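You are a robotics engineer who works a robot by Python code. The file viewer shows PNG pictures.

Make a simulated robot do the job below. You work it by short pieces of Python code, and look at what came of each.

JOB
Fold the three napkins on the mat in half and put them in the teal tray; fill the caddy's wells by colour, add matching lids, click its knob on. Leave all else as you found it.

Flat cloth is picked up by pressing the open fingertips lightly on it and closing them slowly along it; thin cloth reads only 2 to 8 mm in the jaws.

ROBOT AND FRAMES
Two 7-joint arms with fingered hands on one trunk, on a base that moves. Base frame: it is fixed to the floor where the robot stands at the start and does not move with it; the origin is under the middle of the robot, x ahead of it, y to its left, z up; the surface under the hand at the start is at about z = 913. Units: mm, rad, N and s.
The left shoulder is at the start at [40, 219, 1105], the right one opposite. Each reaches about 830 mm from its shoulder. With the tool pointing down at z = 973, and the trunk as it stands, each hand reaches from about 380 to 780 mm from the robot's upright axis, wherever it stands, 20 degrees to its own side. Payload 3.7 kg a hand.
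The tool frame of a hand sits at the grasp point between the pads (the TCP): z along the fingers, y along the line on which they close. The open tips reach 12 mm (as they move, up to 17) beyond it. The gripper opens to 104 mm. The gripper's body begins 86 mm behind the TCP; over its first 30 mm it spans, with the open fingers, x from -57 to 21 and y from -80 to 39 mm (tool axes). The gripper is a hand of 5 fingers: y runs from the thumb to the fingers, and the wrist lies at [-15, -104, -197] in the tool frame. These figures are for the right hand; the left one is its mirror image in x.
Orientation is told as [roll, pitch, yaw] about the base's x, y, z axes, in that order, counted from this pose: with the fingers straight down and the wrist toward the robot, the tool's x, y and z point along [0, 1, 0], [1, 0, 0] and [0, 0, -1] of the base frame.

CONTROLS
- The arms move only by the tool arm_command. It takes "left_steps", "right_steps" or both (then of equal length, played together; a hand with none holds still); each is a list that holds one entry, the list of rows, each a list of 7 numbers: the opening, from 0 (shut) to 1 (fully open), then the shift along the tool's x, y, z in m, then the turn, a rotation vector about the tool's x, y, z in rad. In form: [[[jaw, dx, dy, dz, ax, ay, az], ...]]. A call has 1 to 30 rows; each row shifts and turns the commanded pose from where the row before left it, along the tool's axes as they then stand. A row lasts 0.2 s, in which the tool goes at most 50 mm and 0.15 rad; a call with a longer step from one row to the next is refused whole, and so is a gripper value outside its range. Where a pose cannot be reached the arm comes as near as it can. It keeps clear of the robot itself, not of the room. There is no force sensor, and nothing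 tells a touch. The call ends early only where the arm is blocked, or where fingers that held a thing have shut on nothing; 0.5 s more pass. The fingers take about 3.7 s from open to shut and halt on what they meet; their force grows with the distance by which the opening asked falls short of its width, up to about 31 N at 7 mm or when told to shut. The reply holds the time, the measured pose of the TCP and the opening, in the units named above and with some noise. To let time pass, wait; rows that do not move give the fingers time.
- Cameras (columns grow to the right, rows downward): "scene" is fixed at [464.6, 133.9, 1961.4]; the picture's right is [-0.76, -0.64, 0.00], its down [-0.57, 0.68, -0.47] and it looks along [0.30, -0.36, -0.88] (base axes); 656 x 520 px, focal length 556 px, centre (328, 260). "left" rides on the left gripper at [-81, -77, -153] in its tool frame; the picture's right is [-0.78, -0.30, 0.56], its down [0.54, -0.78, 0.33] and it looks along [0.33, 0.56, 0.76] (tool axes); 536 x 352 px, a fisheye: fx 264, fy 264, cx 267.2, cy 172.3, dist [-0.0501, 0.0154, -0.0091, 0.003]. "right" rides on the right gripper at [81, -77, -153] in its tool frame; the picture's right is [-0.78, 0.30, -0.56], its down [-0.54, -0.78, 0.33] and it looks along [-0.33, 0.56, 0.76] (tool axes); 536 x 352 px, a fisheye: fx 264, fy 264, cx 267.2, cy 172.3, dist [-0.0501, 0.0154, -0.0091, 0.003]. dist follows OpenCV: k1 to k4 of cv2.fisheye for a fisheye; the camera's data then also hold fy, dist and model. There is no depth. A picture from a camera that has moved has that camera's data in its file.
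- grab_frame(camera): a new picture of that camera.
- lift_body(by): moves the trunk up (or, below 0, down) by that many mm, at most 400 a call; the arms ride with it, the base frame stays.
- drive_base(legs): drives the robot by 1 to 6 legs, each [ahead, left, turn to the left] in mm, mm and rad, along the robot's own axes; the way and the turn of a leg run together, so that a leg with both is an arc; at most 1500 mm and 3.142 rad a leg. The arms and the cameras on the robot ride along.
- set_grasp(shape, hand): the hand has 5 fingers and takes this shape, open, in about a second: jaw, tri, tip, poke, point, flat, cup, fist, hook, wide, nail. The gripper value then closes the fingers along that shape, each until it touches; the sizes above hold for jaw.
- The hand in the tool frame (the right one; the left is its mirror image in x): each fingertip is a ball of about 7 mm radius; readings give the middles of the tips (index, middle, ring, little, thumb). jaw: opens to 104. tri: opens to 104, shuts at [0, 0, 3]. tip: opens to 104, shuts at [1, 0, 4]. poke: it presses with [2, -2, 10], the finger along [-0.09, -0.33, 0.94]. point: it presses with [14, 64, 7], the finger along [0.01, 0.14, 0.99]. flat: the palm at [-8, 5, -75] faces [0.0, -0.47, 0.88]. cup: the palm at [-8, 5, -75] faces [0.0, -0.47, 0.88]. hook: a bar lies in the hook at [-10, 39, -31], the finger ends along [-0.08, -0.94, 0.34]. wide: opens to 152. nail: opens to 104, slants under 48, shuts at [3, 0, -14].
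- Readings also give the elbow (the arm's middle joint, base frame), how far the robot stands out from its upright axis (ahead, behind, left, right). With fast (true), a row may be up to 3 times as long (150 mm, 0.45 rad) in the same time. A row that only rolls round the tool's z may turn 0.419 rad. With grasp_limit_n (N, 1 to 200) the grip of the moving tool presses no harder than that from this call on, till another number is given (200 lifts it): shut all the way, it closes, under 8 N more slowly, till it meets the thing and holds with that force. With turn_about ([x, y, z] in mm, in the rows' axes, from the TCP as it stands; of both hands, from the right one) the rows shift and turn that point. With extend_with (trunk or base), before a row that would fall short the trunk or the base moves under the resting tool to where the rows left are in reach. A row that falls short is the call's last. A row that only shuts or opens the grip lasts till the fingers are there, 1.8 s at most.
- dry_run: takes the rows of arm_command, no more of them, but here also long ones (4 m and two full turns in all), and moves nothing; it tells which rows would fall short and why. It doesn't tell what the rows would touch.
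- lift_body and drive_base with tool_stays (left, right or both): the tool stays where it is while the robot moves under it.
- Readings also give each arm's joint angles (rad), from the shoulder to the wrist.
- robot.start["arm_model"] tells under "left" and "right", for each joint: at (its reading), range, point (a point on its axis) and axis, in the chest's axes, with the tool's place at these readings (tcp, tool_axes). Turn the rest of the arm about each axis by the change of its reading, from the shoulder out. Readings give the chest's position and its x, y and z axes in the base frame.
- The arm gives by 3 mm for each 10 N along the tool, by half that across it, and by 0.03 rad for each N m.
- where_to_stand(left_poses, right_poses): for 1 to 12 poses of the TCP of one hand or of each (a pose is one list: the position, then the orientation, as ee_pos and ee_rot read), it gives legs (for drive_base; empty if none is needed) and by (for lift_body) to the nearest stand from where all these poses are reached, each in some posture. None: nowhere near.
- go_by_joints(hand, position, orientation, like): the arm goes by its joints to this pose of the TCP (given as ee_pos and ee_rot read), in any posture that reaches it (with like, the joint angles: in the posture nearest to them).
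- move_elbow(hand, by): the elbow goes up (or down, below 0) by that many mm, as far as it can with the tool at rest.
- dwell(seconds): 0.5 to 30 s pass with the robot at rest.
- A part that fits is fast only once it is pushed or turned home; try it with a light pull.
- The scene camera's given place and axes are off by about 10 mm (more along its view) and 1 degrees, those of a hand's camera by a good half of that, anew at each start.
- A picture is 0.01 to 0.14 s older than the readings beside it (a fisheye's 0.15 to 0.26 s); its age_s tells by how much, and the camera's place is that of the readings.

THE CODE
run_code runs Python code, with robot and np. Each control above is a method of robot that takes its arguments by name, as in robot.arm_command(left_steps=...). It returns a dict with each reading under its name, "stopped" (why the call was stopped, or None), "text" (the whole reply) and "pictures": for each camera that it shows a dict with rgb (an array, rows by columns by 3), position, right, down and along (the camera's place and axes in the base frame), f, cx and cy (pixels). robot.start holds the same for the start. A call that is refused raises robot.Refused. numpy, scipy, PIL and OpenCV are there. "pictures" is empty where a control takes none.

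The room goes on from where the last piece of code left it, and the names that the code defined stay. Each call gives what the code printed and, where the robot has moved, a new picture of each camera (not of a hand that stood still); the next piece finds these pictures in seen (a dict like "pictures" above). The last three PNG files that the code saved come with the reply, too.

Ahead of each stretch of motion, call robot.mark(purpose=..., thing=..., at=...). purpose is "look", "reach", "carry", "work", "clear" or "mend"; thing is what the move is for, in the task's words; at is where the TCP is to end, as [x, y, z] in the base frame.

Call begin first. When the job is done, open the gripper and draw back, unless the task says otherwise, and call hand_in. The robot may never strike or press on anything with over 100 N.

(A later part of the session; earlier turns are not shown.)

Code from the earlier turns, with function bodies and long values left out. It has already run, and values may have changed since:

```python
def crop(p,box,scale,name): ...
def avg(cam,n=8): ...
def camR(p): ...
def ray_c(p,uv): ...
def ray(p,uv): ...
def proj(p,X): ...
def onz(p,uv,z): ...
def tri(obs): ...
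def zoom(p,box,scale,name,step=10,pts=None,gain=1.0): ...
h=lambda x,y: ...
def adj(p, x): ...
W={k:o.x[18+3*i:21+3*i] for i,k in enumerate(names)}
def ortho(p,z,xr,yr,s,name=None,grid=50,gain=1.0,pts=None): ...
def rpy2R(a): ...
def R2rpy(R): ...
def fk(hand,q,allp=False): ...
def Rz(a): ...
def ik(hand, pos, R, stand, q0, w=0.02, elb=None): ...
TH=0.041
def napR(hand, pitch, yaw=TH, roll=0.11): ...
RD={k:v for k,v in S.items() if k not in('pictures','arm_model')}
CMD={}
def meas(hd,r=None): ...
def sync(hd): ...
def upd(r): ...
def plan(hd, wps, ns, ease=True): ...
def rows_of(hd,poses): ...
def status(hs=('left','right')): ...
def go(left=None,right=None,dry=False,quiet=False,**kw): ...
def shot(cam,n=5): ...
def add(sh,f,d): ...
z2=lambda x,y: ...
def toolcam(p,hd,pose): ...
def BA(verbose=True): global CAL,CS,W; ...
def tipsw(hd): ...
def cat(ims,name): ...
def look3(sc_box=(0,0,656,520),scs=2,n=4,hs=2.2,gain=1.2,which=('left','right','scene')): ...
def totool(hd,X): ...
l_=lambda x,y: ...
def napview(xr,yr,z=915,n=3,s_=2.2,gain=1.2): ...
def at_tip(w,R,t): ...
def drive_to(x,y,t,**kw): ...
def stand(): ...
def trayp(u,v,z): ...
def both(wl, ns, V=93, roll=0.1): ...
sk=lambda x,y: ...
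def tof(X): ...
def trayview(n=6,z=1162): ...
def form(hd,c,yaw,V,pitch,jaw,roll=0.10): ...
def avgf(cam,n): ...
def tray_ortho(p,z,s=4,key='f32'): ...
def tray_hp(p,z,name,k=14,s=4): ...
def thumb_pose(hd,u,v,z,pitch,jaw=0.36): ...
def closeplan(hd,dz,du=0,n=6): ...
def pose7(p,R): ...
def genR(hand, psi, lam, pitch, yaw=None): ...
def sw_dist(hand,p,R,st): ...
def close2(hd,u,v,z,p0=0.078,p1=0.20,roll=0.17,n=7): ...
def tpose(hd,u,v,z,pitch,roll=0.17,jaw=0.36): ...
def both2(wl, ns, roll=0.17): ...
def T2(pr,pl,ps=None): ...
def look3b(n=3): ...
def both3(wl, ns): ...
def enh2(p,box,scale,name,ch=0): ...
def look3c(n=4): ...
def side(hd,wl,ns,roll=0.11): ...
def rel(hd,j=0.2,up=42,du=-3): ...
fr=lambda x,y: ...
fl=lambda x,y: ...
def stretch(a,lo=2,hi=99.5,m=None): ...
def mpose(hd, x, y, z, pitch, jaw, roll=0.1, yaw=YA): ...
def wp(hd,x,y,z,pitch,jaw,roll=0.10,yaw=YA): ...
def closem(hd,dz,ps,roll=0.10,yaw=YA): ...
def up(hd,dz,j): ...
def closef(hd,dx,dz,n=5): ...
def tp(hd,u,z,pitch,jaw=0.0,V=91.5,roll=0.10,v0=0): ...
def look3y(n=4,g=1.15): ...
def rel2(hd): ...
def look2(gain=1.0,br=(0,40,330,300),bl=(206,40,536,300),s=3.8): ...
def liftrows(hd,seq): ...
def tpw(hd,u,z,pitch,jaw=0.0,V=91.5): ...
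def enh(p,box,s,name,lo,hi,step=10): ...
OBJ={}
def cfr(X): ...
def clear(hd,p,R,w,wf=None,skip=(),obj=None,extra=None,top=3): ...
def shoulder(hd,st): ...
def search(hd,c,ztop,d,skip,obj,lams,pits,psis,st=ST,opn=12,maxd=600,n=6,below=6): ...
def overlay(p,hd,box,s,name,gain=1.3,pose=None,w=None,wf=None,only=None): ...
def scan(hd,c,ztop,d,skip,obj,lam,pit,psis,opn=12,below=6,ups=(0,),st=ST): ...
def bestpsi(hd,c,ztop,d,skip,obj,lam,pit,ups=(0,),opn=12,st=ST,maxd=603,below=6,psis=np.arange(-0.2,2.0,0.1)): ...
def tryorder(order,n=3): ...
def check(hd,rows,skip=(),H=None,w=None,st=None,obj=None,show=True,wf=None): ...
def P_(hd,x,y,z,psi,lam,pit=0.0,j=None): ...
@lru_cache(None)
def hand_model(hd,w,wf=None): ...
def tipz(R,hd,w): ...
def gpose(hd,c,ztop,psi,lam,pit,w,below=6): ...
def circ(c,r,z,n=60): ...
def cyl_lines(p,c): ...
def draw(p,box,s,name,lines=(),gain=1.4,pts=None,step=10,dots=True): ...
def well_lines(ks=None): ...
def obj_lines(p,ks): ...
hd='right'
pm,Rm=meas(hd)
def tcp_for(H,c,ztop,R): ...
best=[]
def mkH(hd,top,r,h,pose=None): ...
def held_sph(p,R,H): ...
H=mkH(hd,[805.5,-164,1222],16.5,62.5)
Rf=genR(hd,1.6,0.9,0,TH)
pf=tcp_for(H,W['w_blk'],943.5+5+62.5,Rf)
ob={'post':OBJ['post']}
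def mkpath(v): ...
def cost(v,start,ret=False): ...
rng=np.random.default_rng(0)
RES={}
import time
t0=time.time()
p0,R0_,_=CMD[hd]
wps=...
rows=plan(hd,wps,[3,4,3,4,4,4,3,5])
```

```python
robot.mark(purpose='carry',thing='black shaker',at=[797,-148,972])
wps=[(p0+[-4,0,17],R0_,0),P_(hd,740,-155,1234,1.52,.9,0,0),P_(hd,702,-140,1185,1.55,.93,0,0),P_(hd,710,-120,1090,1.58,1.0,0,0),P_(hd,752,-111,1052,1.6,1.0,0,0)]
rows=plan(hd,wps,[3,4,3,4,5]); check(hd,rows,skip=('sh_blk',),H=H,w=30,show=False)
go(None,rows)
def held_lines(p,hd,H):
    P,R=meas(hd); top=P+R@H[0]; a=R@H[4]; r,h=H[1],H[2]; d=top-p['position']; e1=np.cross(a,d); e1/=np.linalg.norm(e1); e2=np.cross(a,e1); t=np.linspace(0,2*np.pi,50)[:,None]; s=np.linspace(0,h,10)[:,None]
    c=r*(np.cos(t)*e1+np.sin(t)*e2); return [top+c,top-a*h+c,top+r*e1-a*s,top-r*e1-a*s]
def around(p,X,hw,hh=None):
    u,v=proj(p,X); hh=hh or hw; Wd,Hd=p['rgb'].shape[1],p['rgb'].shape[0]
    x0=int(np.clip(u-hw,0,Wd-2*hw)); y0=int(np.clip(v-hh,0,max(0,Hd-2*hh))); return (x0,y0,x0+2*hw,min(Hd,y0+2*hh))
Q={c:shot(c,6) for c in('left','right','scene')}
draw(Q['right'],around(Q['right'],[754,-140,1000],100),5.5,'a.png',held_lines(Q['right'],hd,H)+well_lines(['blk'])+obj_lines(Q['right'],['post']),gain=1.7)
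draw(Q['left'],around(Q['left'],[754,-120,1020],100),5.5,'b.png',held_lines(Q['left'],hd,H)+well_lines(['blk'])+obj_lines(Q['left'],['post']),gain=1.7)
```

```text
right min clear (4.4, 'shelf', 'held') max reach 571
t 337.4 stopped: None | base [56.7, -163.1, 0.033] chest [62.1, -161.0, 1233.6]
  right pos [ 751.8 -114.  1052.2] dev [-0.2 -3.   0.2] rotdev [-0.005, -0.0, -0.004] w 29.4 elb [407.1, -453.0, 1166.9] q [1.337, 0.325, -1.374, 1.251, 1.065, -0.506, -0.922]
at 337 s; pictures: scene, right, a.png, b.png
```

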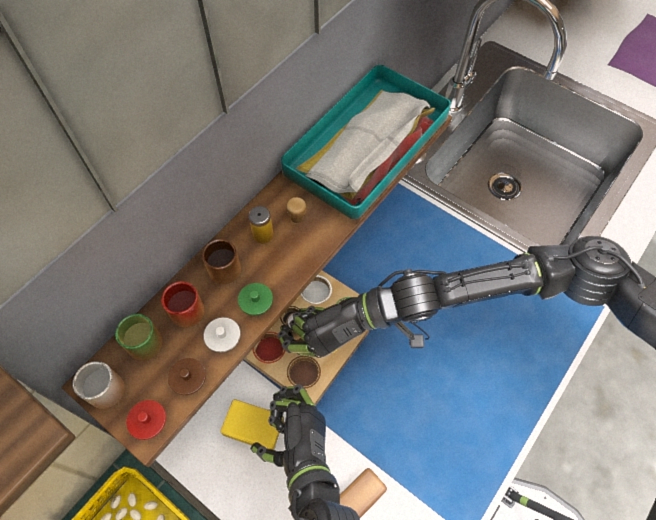

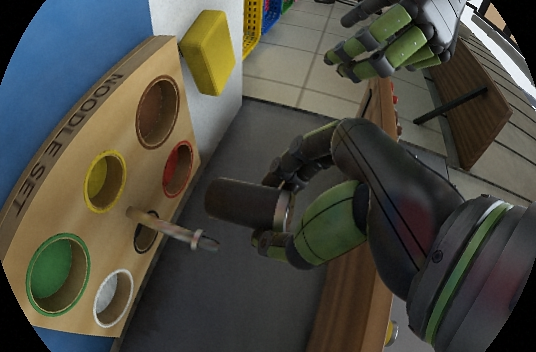

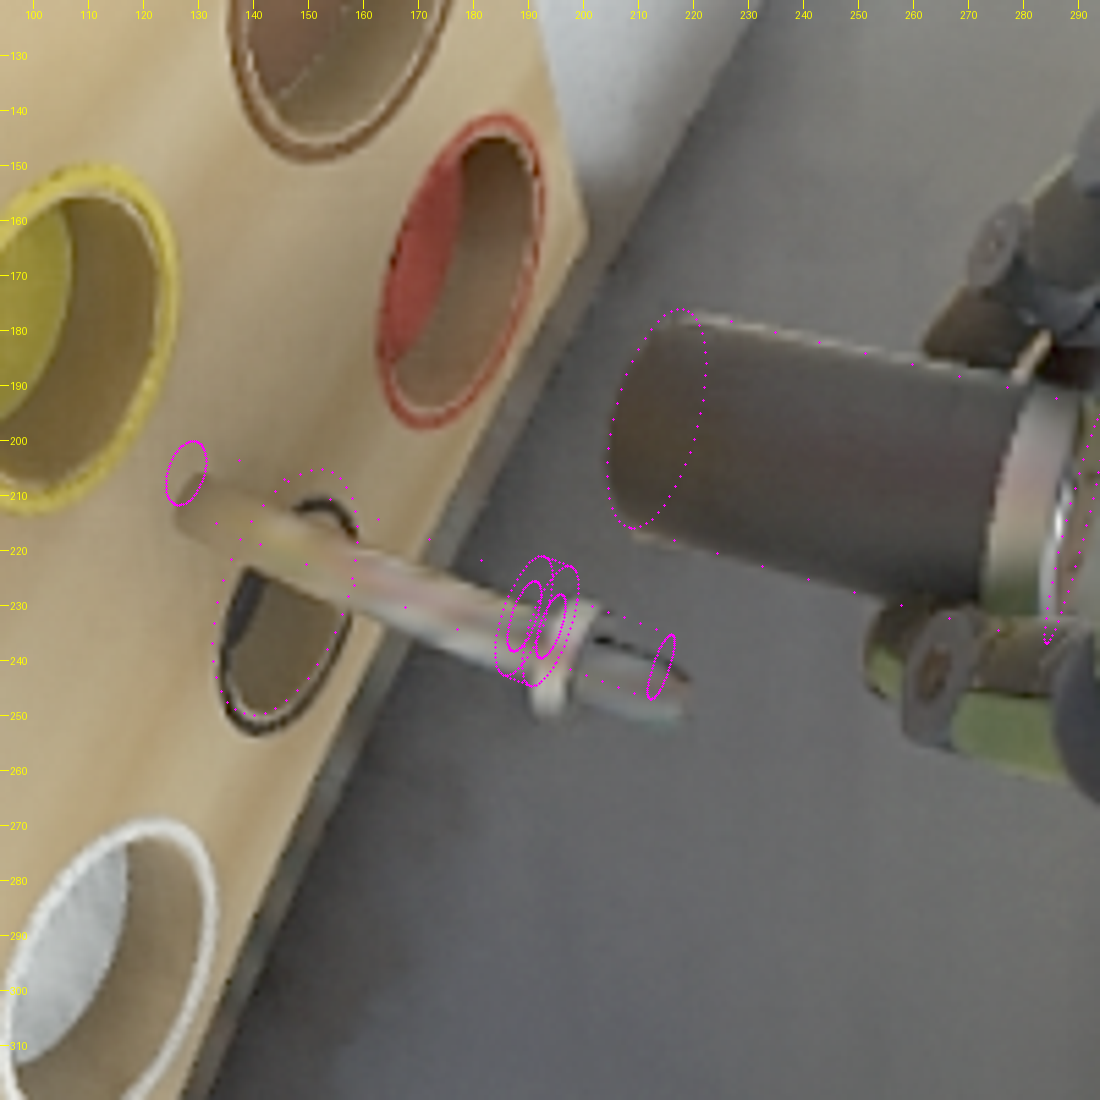

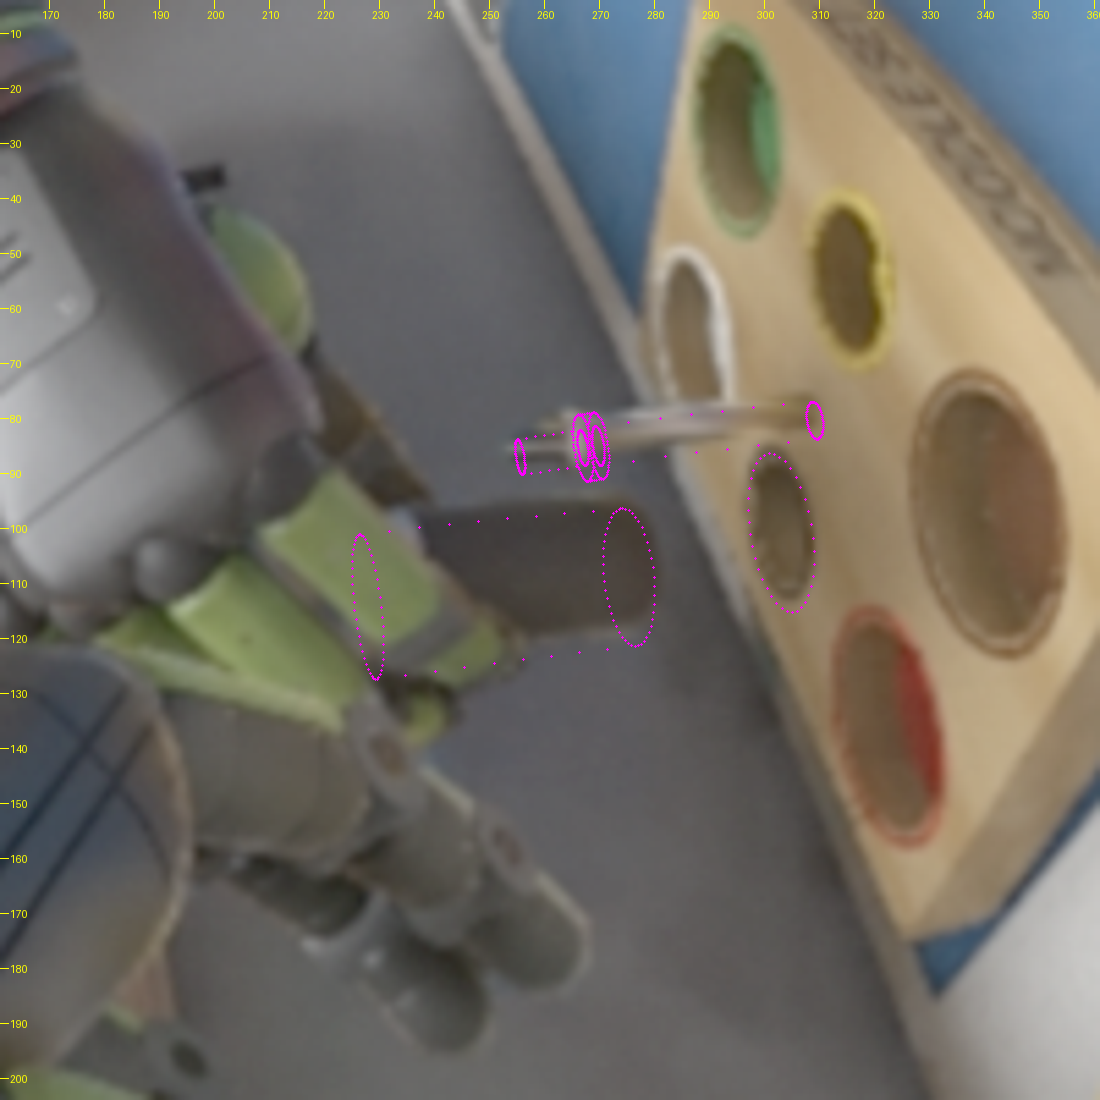

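```python
d=np.array([2.5,0,1.0])
wps=[P_(hd,*(np.array([785.5,-127,1032])+d),1.6,.99,0,0),P_(hd,*(np.array([791.5,-133,1022])+d),1.6,.98,0,0),(pf+d+[0,0,0],Rf,0)]
rows=plan(hd,wps,[4,2,5]); check(hd,rows,skip=('sh_blk',),H=H,w=30,show=False)
go(None,rows)
def hover_view(hd,H,wk,hw=60,gain=1.7,n=8,cams=('right','left')):
    global Q
    Q={c:shot(c,n) for c in('left','right','scene')}
    for c,nm in zip(cams,('a.png','b.png','c.png')):
        h_=hw if c==hd else int(hw*0.7) if c!='scene' else 35
        draw(Q[c],around(Q[c],W['w_'+wk]+[0,0,20],h_),550/h_,nm,held_lines(Q[c],hd,H)+well_lines([wk]),gain=gain)
hover_view(hd,H,'blk')
```

```text
right min clear (7.5, 'caddy', 'held') max reach 576
t 340.0 stopped: None | base [56.7, -163.1, 0.033] chest [62.2, -161.1, 1233.6]
  right pos [ 799.4 -151.5  998.5] dev [-0.28 -3.01 -0.4 ] rotdev [-0.005, -0.001, 0.0] w 29.4 elb [409.1, -421.1, 1149.9] q [1.283, 0.222, -1.283, 0.846, 1.58, -0.534, -1.557]
at 340 s; pictures: scene, right, a.png, b.png
```

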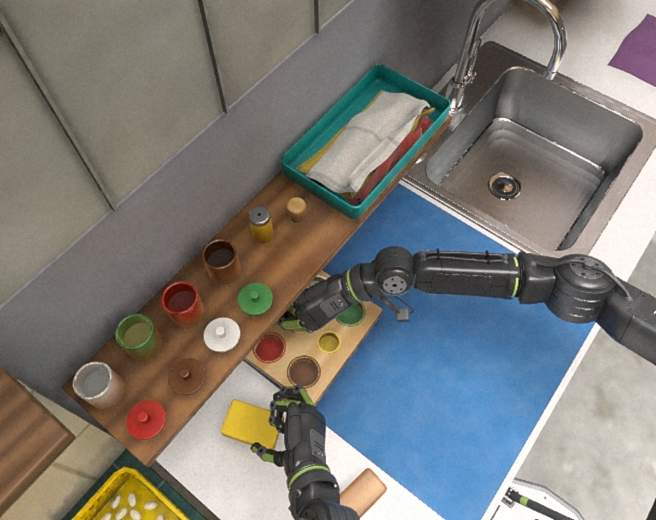

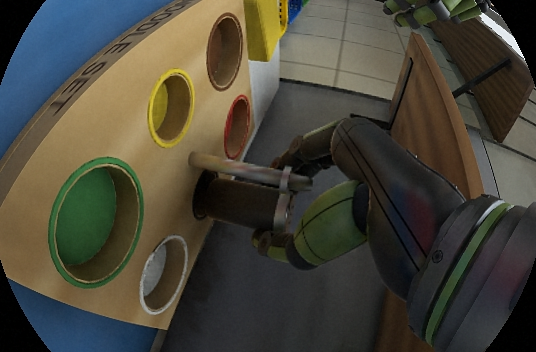

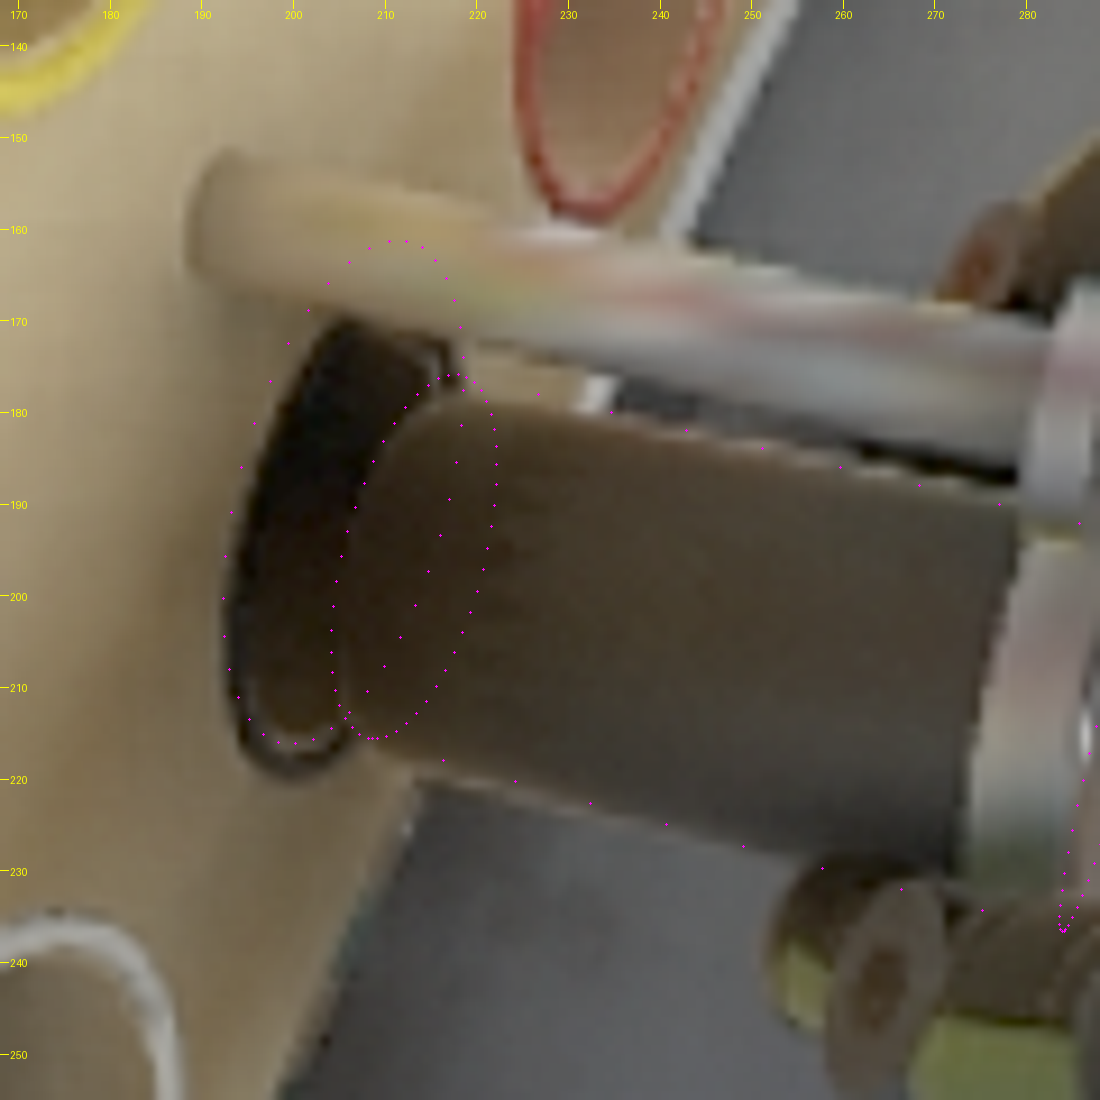

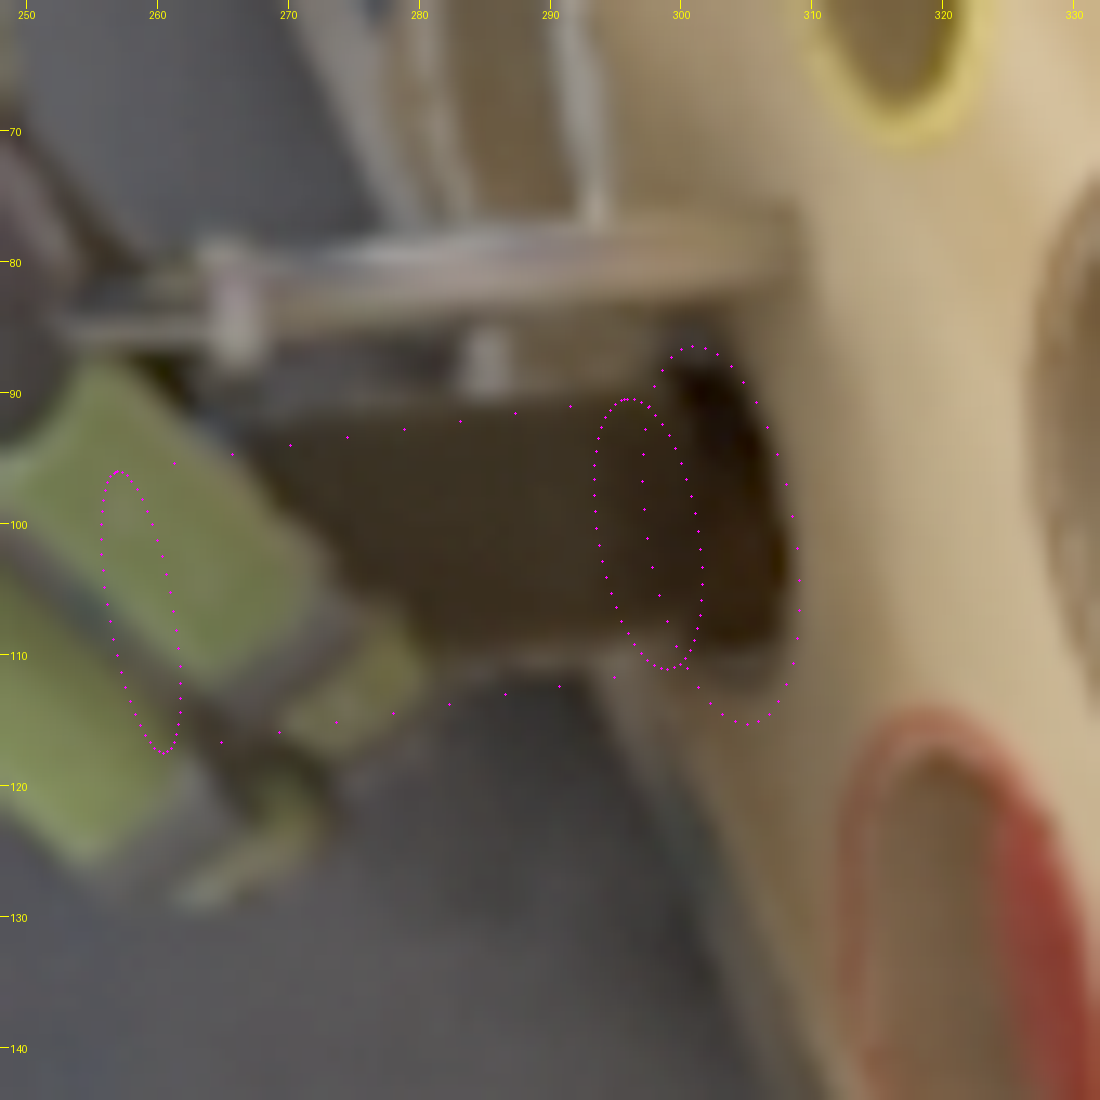

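```python
p,R,_=CMD[hd]; p1=p+[-1.8,1.4,0]
go(None,plan(hd,[(p1+[0,0,-3],R,0),(p1+[0,0,-15],R,0)],[2,3]))
dz=meas(hd)[0][2]-CMD[hd][0][2]
if dz<1.5:
    go(None,plan(hd,[(p1+[0,0,-27],R,0)],[4]))
hover_view(hd,H,'blk',hw=70)
```

```text
t 341.3 stopped: None | base [56.7, -163.1, 0.033] chest [62.3, -161.0, 1233.5]
  right pos [ 798.4 -149.2  983.6] dev [ 0.52 -2.11 -0.3 ] rotdev [-0.005, -0.002, 0.0] w 29.4 elb [406.9, -417.0, 1142.0] q [1.255, 0.208, -1.274, 0.826, 1.583, -0.517, -1.588]
t 342.6 stopped: None | base [56.8, -163.1, 0.033] chest [61.8, -161.0, 1233.6]
  right pos [ 797.6 -149.3  973.6] dev [-0.28 -2.21  1.7 ] rotdev [-0.005, -0.004, 0.0] w 28.6 elb [405.1, -415.0, 1135.9] q [1.234, 0.201, -1.262, 0.812, 1.588, -0.504, -1.618]
at 343 s; pictures: scene, right, a.png, b.png
```

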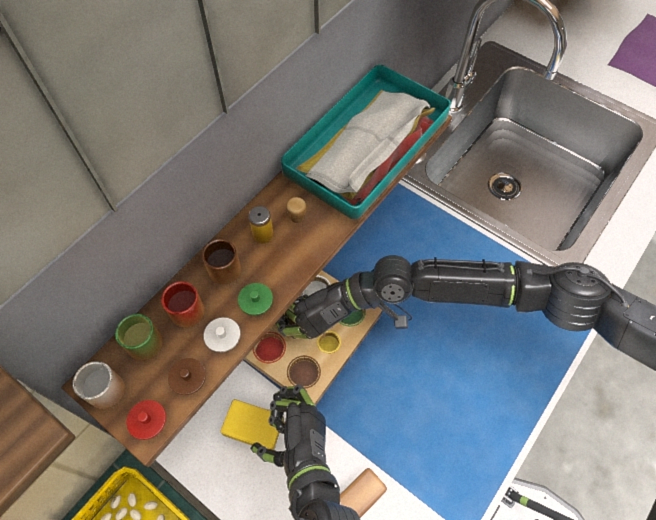

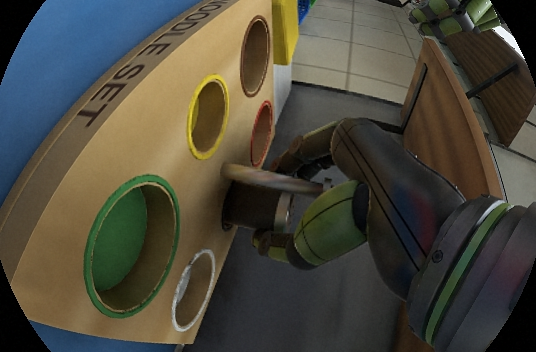

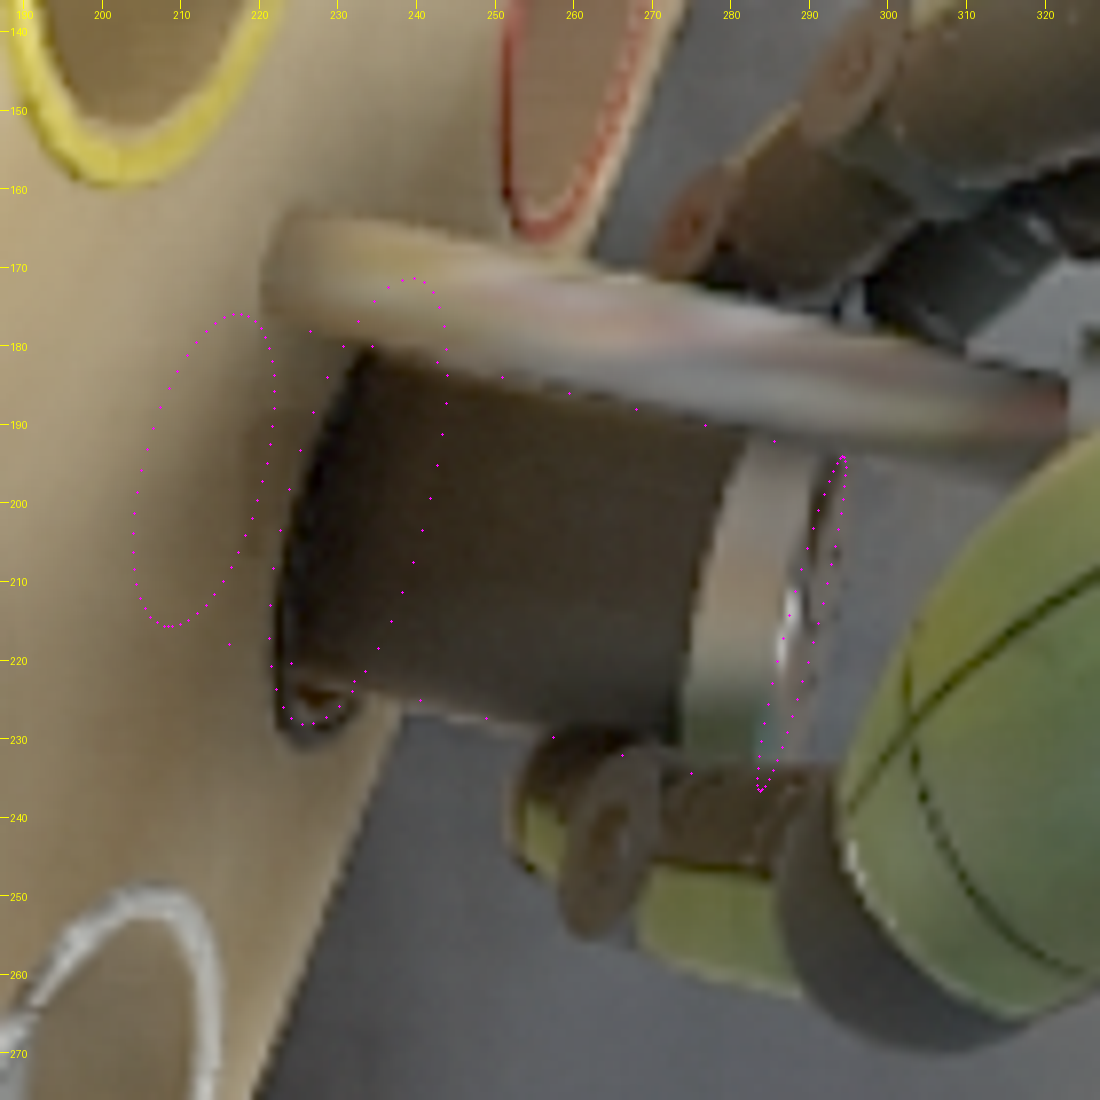

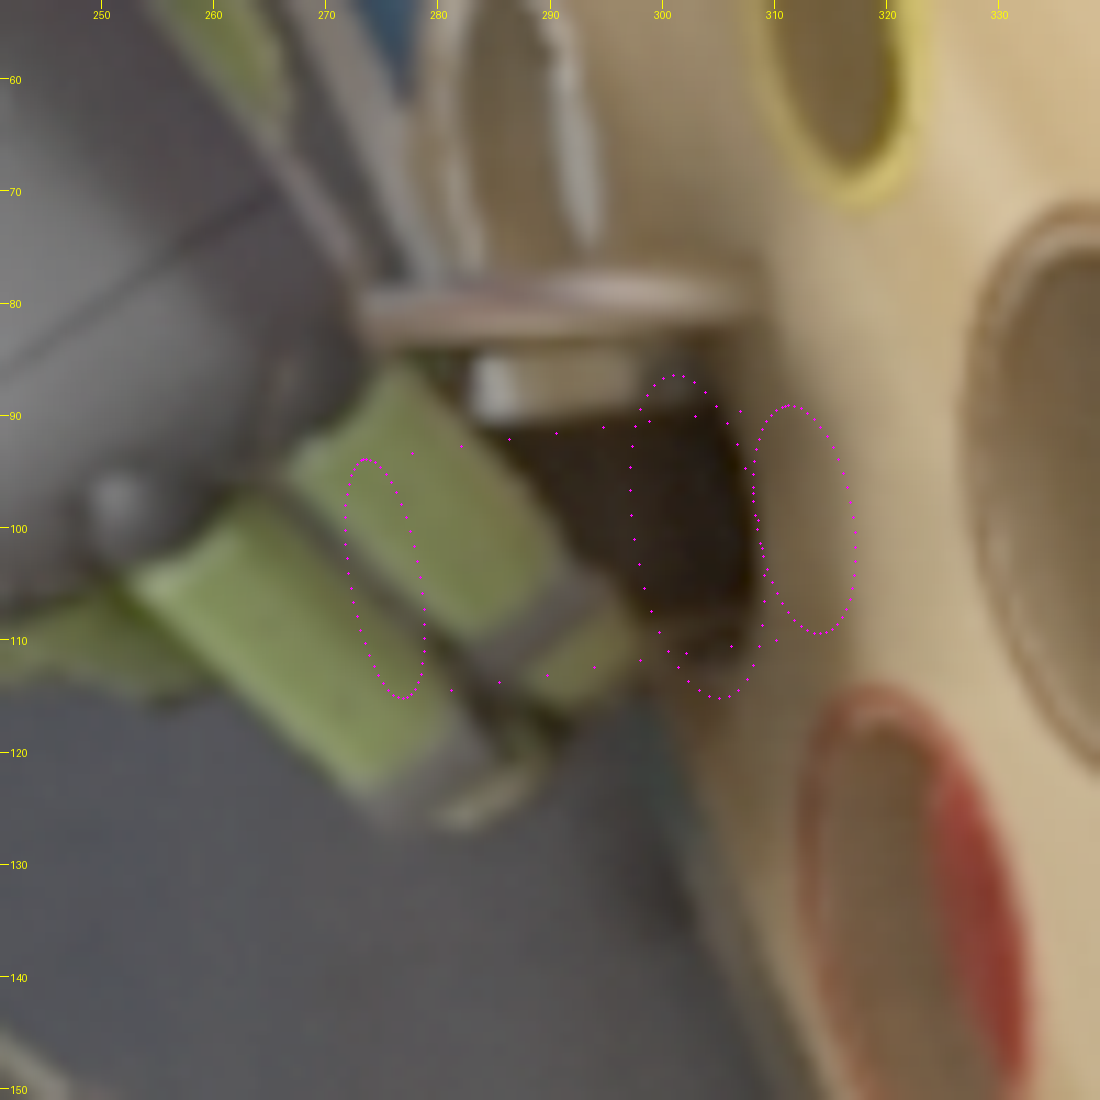

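```python
OBJ['sh_blk']=[(799,-147,16.5,922,985)]
YS=np.array([864.5,-164.3,0])
for lam in(.95,1.0,1.05,1.1): print(lam,scan('right',YS,1222,32,('sh_yel',),OBJ,lam,0.0,(1.1,1.2,1.3,1.4,1.5),opn=14,below=8,st=stand()))
g=gpose(hd,YS,1222,1.3,1.05,0,32,below=8); print(g[0])
p0,R0_,_=CMD[hd]; J=0.44
first=[(p0,R0_,J)]
CMD[hd]=(p0,R0_,J)
dirv=-(g[1]@np.array([0,0,1.])); dirv[2]=0; dirv/=np.linalg.norm(dirv)
wps=[(p0+[-3,0,26],R0_,J),P_(hd,765,-149,1018,1.6,.92,0,J),P_(hd,715,-152,1060,1.55,.95,0,J),P_(hd,702,-170,1160,1.42,1.0,0,J),P_(hd,740,-182,1232,1.32,1.04,0,J),(g[0]+dirv*45+[0,0,14],g[1],J)]
rows=plan(hd,wps,[3,3,3,4,4,4]); o=check(hd,rows); CMD[hd]=(p0,R0_,0)
```

```text
0.95  1.1:5(cup_brn,ind)/611 1.2:7(cup_brn,ind)/609 1.3:10(cup_brn,ind)/610 1.4:13(cup_brn,ind)/613 1.5:15(knob,thu)/619
1.0  1.1:4(cup_brn,ind)/605 1.2:7(cup_brn,ind)/603 1.3:10(cup_brn,ind)/603 1.4:13(cup_brn,ind)/606 1.5:14(knob,thu)/612
1.05  1.1:3(cup_brn,ind)/599 1.2:6(cup_brn,ind)/597 1.3:10(cup_brn,ind)/597 1.4:13(cup_brn,ind)/600 1.5:13(knob,thu)/605
1.1  1.1:2(cup_brn,ind)/594 1.2:6(cup_brn,ind)/591 1.3:10(cup_brn,ind)/591 1.4:13(knob,thu)/593 1.5:13(knob,thu)/598
[ 861.54 -163.61 1208.18]
(0, [798, -147, 977], (6.0, 'sh_blk', 'thumb'), 578)
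(1, [796, -147, 988], (5.9, 'sh_blk', 'thumb'), 575)
(2, [795, -147, 998], (6.8, 'sh_blk', 'index'), 572)
(3, [789, -147, 1004], (9.3, 'sh_blk', 'index'), 565)
(4, [778, -148, 1010], (15.5, 'sh_blk', 'index'), 552)
(5, [765, -149, 1018], (15.8, 'post', 'index'), 537)
(6, [748, -150, 1029], (16.7, 'post', 'index'), 517)
(7, [728, -151, 1043], (23.9, 'post', 'thumb'), 493)
(8, [715, -152, 1060], (39.3, 'post', 'index'), 476)
(9, [710, -155, 1082], (43.2, 'shelf', 'little'), 465)
(10, [706, -160, 1108], (35.7, 'shelf', 'middle'), 456)
(11, [703, -165, 1136], (28.6, 'shelf', 'middle'), 449)
(12, [702, -170, 1160], (28.3, 'shelf', 'middle'), 446)
(13, [706, -174, 1183], (31.9, 'shelf', 'middle'), 449)
(14, [715, -178, 1206], (38.7, 'shelf', 'index'), 458)
(15, [727, -181, 1225], (47.7, 'shelf', 'index'), 470)
(16, [740, -182, 1232], (55.5, 'shelf', 'index'), 483)
(17, [759, -178, 1230], (56.4, 'shelf', 'index'), 501)
(18, [785, -168, 1227], (43.8, 'sh_yel', 'middle'), 527)
(19, [808, -158, 1224], (28.7, 'sh_yel', 'middle'), 550)
(20, [818, -153, 1222], (24.9, 'sh_yel', 'middle'), 560)
at 343 s; pictures: none, as the robot has not moved
```

```python
g=gpose(hd,YS,1222,1.4,1.08,0,32,below=8); print(g[0])
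def appr(g):
    v=-(g[1]@np.array([0,0,1.])); v[2]=0; return v/np.linalg.norm(v)
p0,R0_,_=CMD[hd]; J=0.45
robot.mark(purpose='clear',thing='black shaker',at=[715,-151,1060])
CMD[hd]=(p0,R0_,J)
wps=[(p0+[-2,0,27],R0_,J),P_(hd,765,-149,1020,1.6,.92,0,J),P_(hd,715,-151,1060,1.55,.95,0,J),P_(hd,703,-153,1160,1.46,1.02,0,J),P_(hd,742,-156,1226,1.42,1.07,0,J),(g[0]+appr(g)*42+[0,0,10],g[1],J)]
rows=plan(hd,wps,[3,3,3,4,3,4]); o=check(hd,rows,show=False); CMD[hd]=(p0,R0_,0)
go(None,[(p0+[0,0,1],R0_,J)]*1+[(p0+[0,0,1],R0_,J)]*2+rows[:9])
robot.mark(purpose='reach',thing='yellow shaker',at=[float(x) for x in g[0]])
go(None,rows[9:])
Q={c:shot(c,6) for c in('left','right','scene')}
draw(Q['right'],(170,110,350,310),5.5,'a.png',cyl_lines(Q['right'],(YS[0],YS[1],16,1159.5,1222)),gain=1.7)
draw(Q['scene'],(220,180,400,400),5,'b.png',obj_lines(Q['scene'],['sh_blk']),gain=1.5)
```

```text
[ 861.44 -163.9  1207.95]
right min clear (6.5, 'sh_blk', 'thumb') max reach 578
t 346.4 stopped: None | base [56.7, -163.1, 0.033] chest [62.0, -161.4, 1233.0]
  right pos [ 715.  -153.5 1060.2] dev [ 0.  -2.5  0.2] rotdev [0.0, -0.003, 0.002] w 46.2 elb [391.8, -502.1, 1173.1] q [1.349, 0.487, -1.384, 1.504, 0.956, -0.597, -0.702]
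t 349.2 stopped: None | base [56.7, -163.1, 0.033] chest [62.0, -161.0, 1231.8]
  right pos [ 819.2 -160.  1218.4] dev [-0.59 -1.54  0.45] rotdev [0.0, 0.0, 0.001] w 46.2 elb [419.0, -426.1, 1250.1] q [1.609, 0.236, -1.274, 0.988, 1.143, -0.686, -0.963]
at 349 s; pictures: scene, right, a.png, b.png
```

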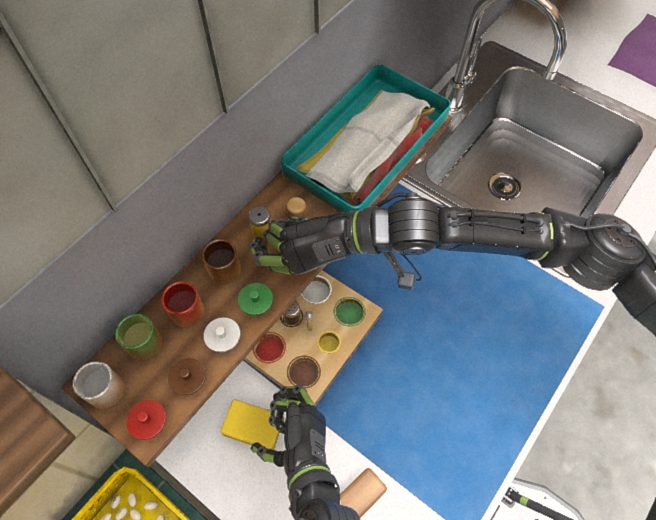

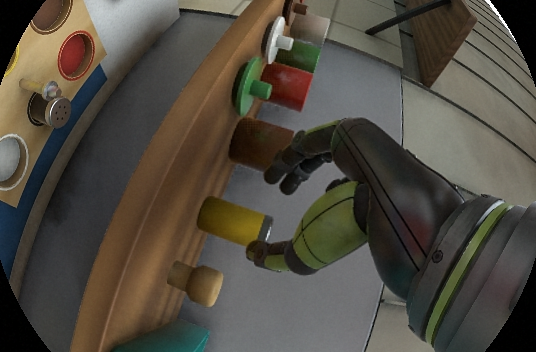

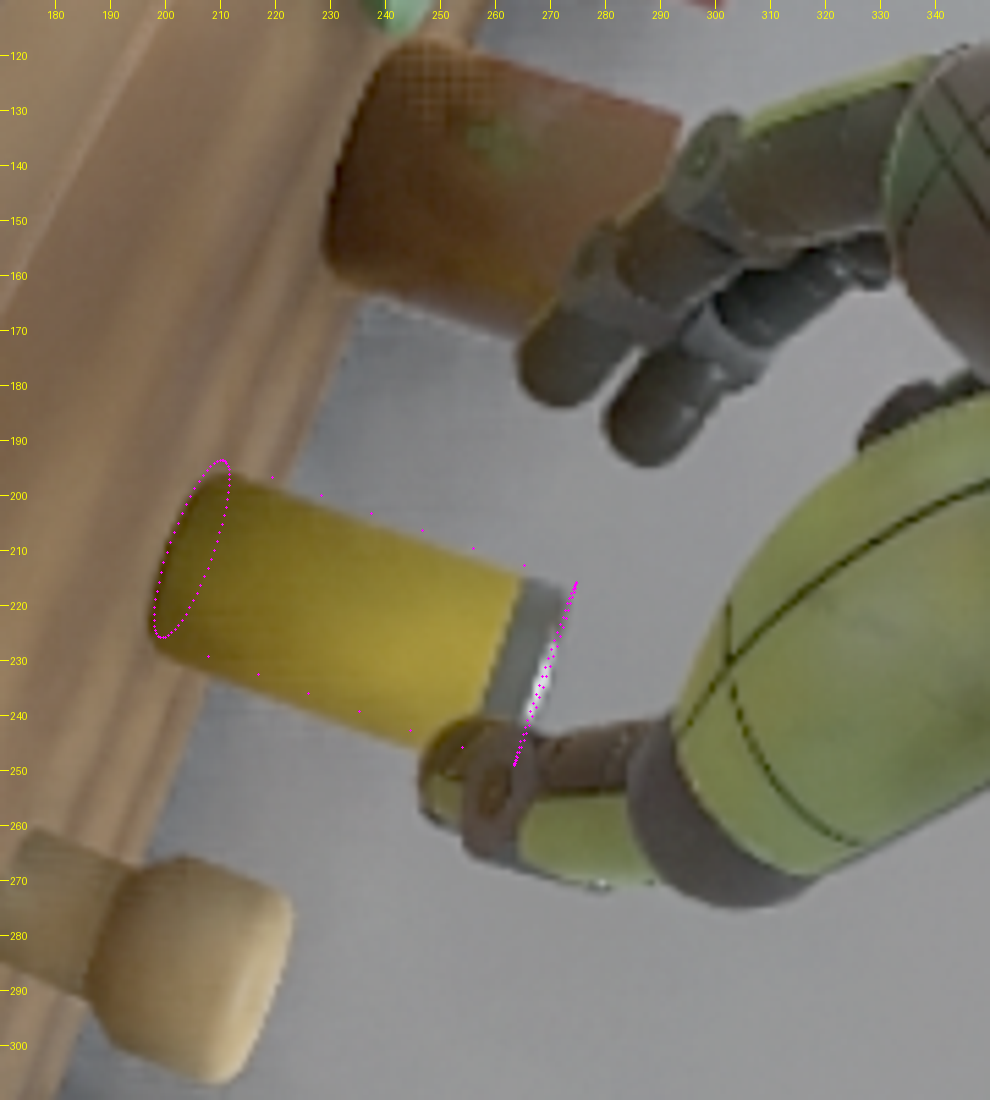

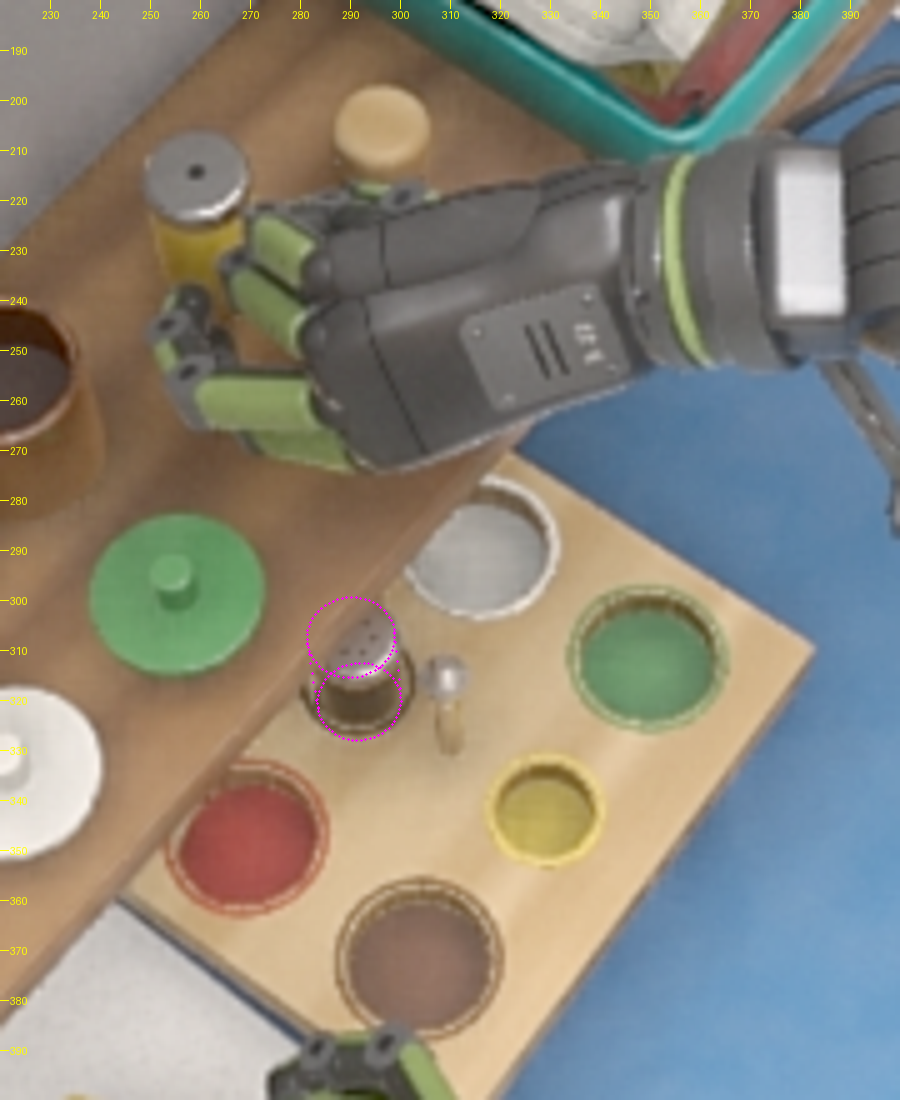

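```python
pg=g[0]+[1.3,-0.3,-0.5]
rows=plan(hd,[(pg,g[1],0.43)],[5]); rows+=[(pg,g[1],0.0)]*2
go(None,rows,grasp_limit_n=10)
Q={c:shot(c,6) for c in('right',)}
print(RD['right_fingertips'])
draw(Q['right'],(170,110,350,310),5.5,'a.png',cyl_lines(Q['right'],(865.3,-166.4,16,1159,1221.5)),gain=1.7)
```

```text
t 352.8 stopped: None | base [56.7, -163.1, 0.033] chest [62.3, -160.8, 1231.8]
  right pos [ 861.9 -165.7 1208.4] dev [-0.84 -1.5   0.95] rotdev [-0.002, 0.0, 0.001] w 29.1 elb [422.0, -376.9, 1251.0] q [1.607, 0.08, -1.187, 0.609, 1.342, -0.632, -1.339]
[[9.3, 21.7, 4.4], [-9.0, 19.5, 4.3], [-25.2, -5.0, -65.3], [-36.8, -6.2, -70.1], [-0.3, -21.3, 2.9]]
at 353 s; pictures: scene, right, a.png
```

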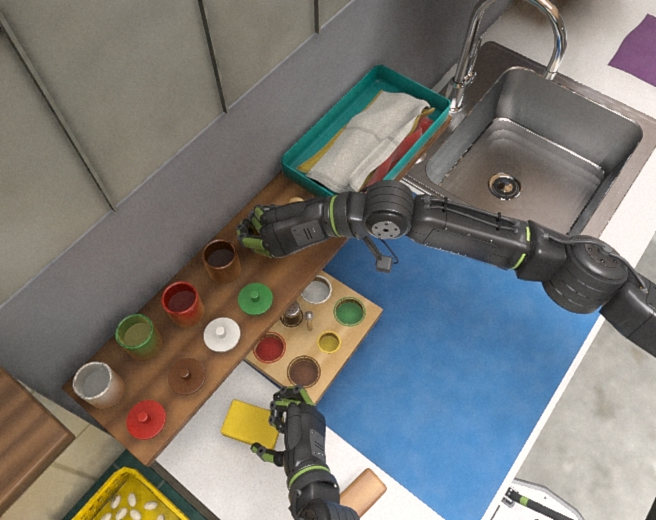

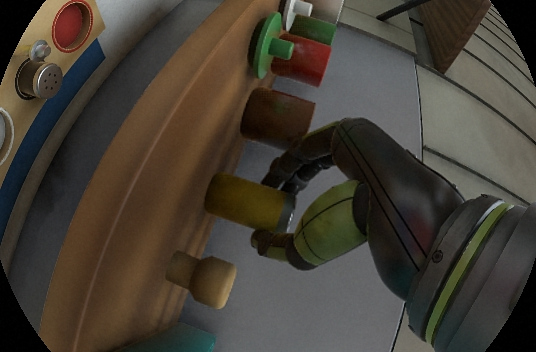

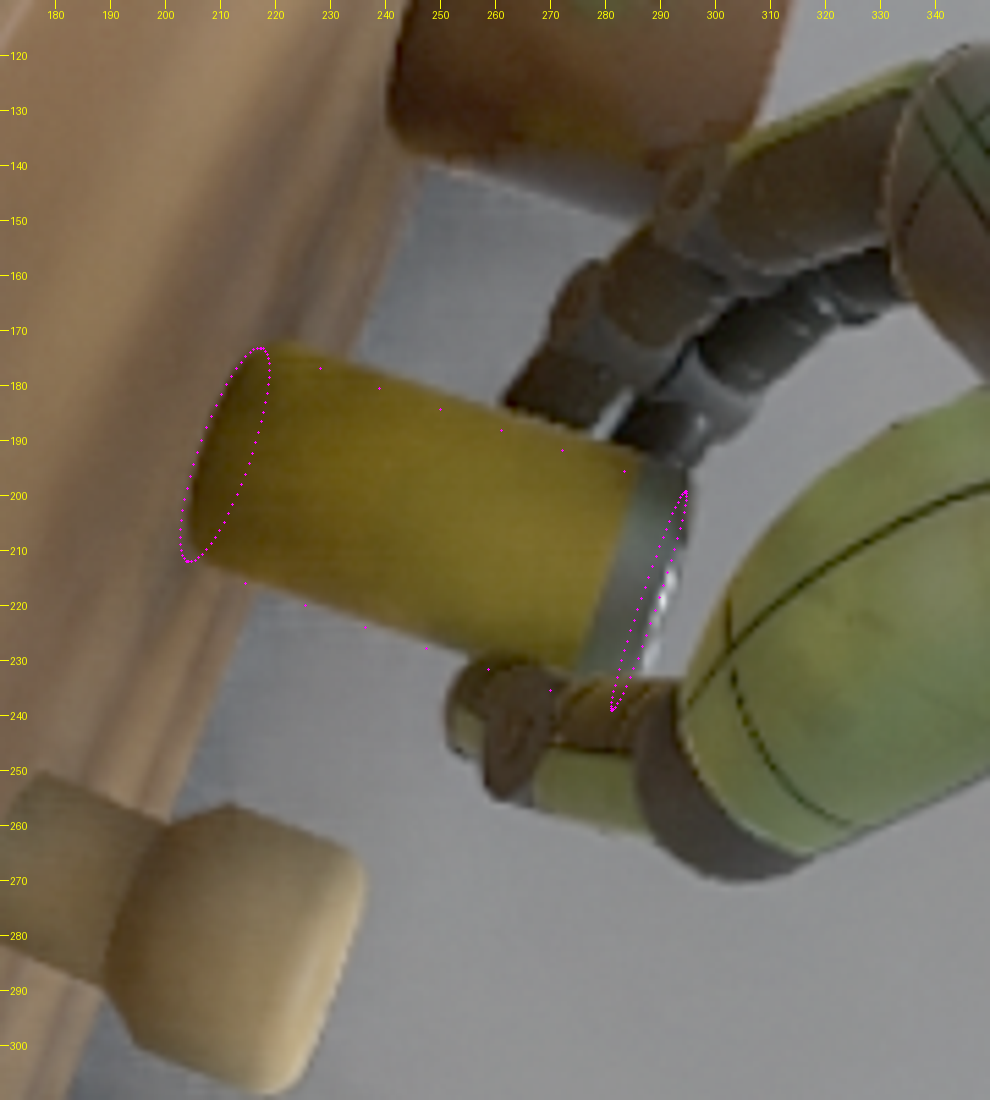

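```python
H=mkH(hd,[864.8,-164.6,1222.5],16.3,62.5)
p0,R0_,_=CMD[hd]; Rf=genR(hd,1.45,1.08,0,TH)
pf=tcp_for(H,W['w_yel']+[0.8,1.2,0],943.5+7+62.5,Rf); print(pf)
wps=[(p0+[-5,0,16],R0_,0),P_(hd,790,-161,1230,1.41,1.08,0,0),P_(hd,722,-158,1226,1.42,1.08,0,0),P_(hd,698,-156,1165,1.43,1.08,0,0),P_(hd,700,-154,1060,1.45,1.08,0,0),(pf,Rf,0)]
rows=plan(hd,wps,[3,3,3,3,4,5]); o=check(hd,rows,skip=('sh_yel',),H=H,w=30,show=False); print([x[2] for x in o])
if min(x[2][0] for x in o[2:-2])>9:
    robot.mark(purpose='carry',thing='yellow shaker',at=[float(pf[0]),float(pf[1]),972.0])
    go(None,rows); hover_view(hd,H,'yel')
```

```text
[ 707.84 -154.11  998.9 ]
right min clear (3.8, 'shelf', 'held') max reach 597
[(3.8, 'shelf', 'held'), (9.0, 'shelf', 'held'), (15.3, 'shelf', 'held'), (19.6, 'shelf', 'held'), (22.3, 'shelf', 'held'), (24.1, 'shelf', 'held'), (24.1, 'shelf', 'held'), (22.7, 'shelf', 'held'), (21.8, 'shelf', 'held'), (21.9, 'shelf', 'held'), (25.2, 'shelf', 'held'), (31.5, 'shelf', 'held'), (33.1, 'shelf', 'held'), (33.0, 'shelf', 'held'), (34.5, 'post', 'held'), (28.0, 'post', 'held'), (25.2, 'post', 'held'), (23.1, 'post', 'held'), (21.0, 'post', 'held'), (12.1, 'caddy', 'held'), (8.5, 'caddy', 'held')]
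t 358.2 stopped: None | base [56.7, -163.1, 0.033] chest [62.0, -161.2, 1230.7]
  right pos [ 707.7 -155.2  999.6] dev [-0.14 -1.09  0.7 ] rotdev [-0.002, 0.002, -0.0] w 28.2 elb [376.9, -497.0, 1115.0] q [1.147, 0.468, -1.365, 1.562, 0.365, -0.592, -0.34]
at 358 s; pictures: scene, right, a.png, b.png
```

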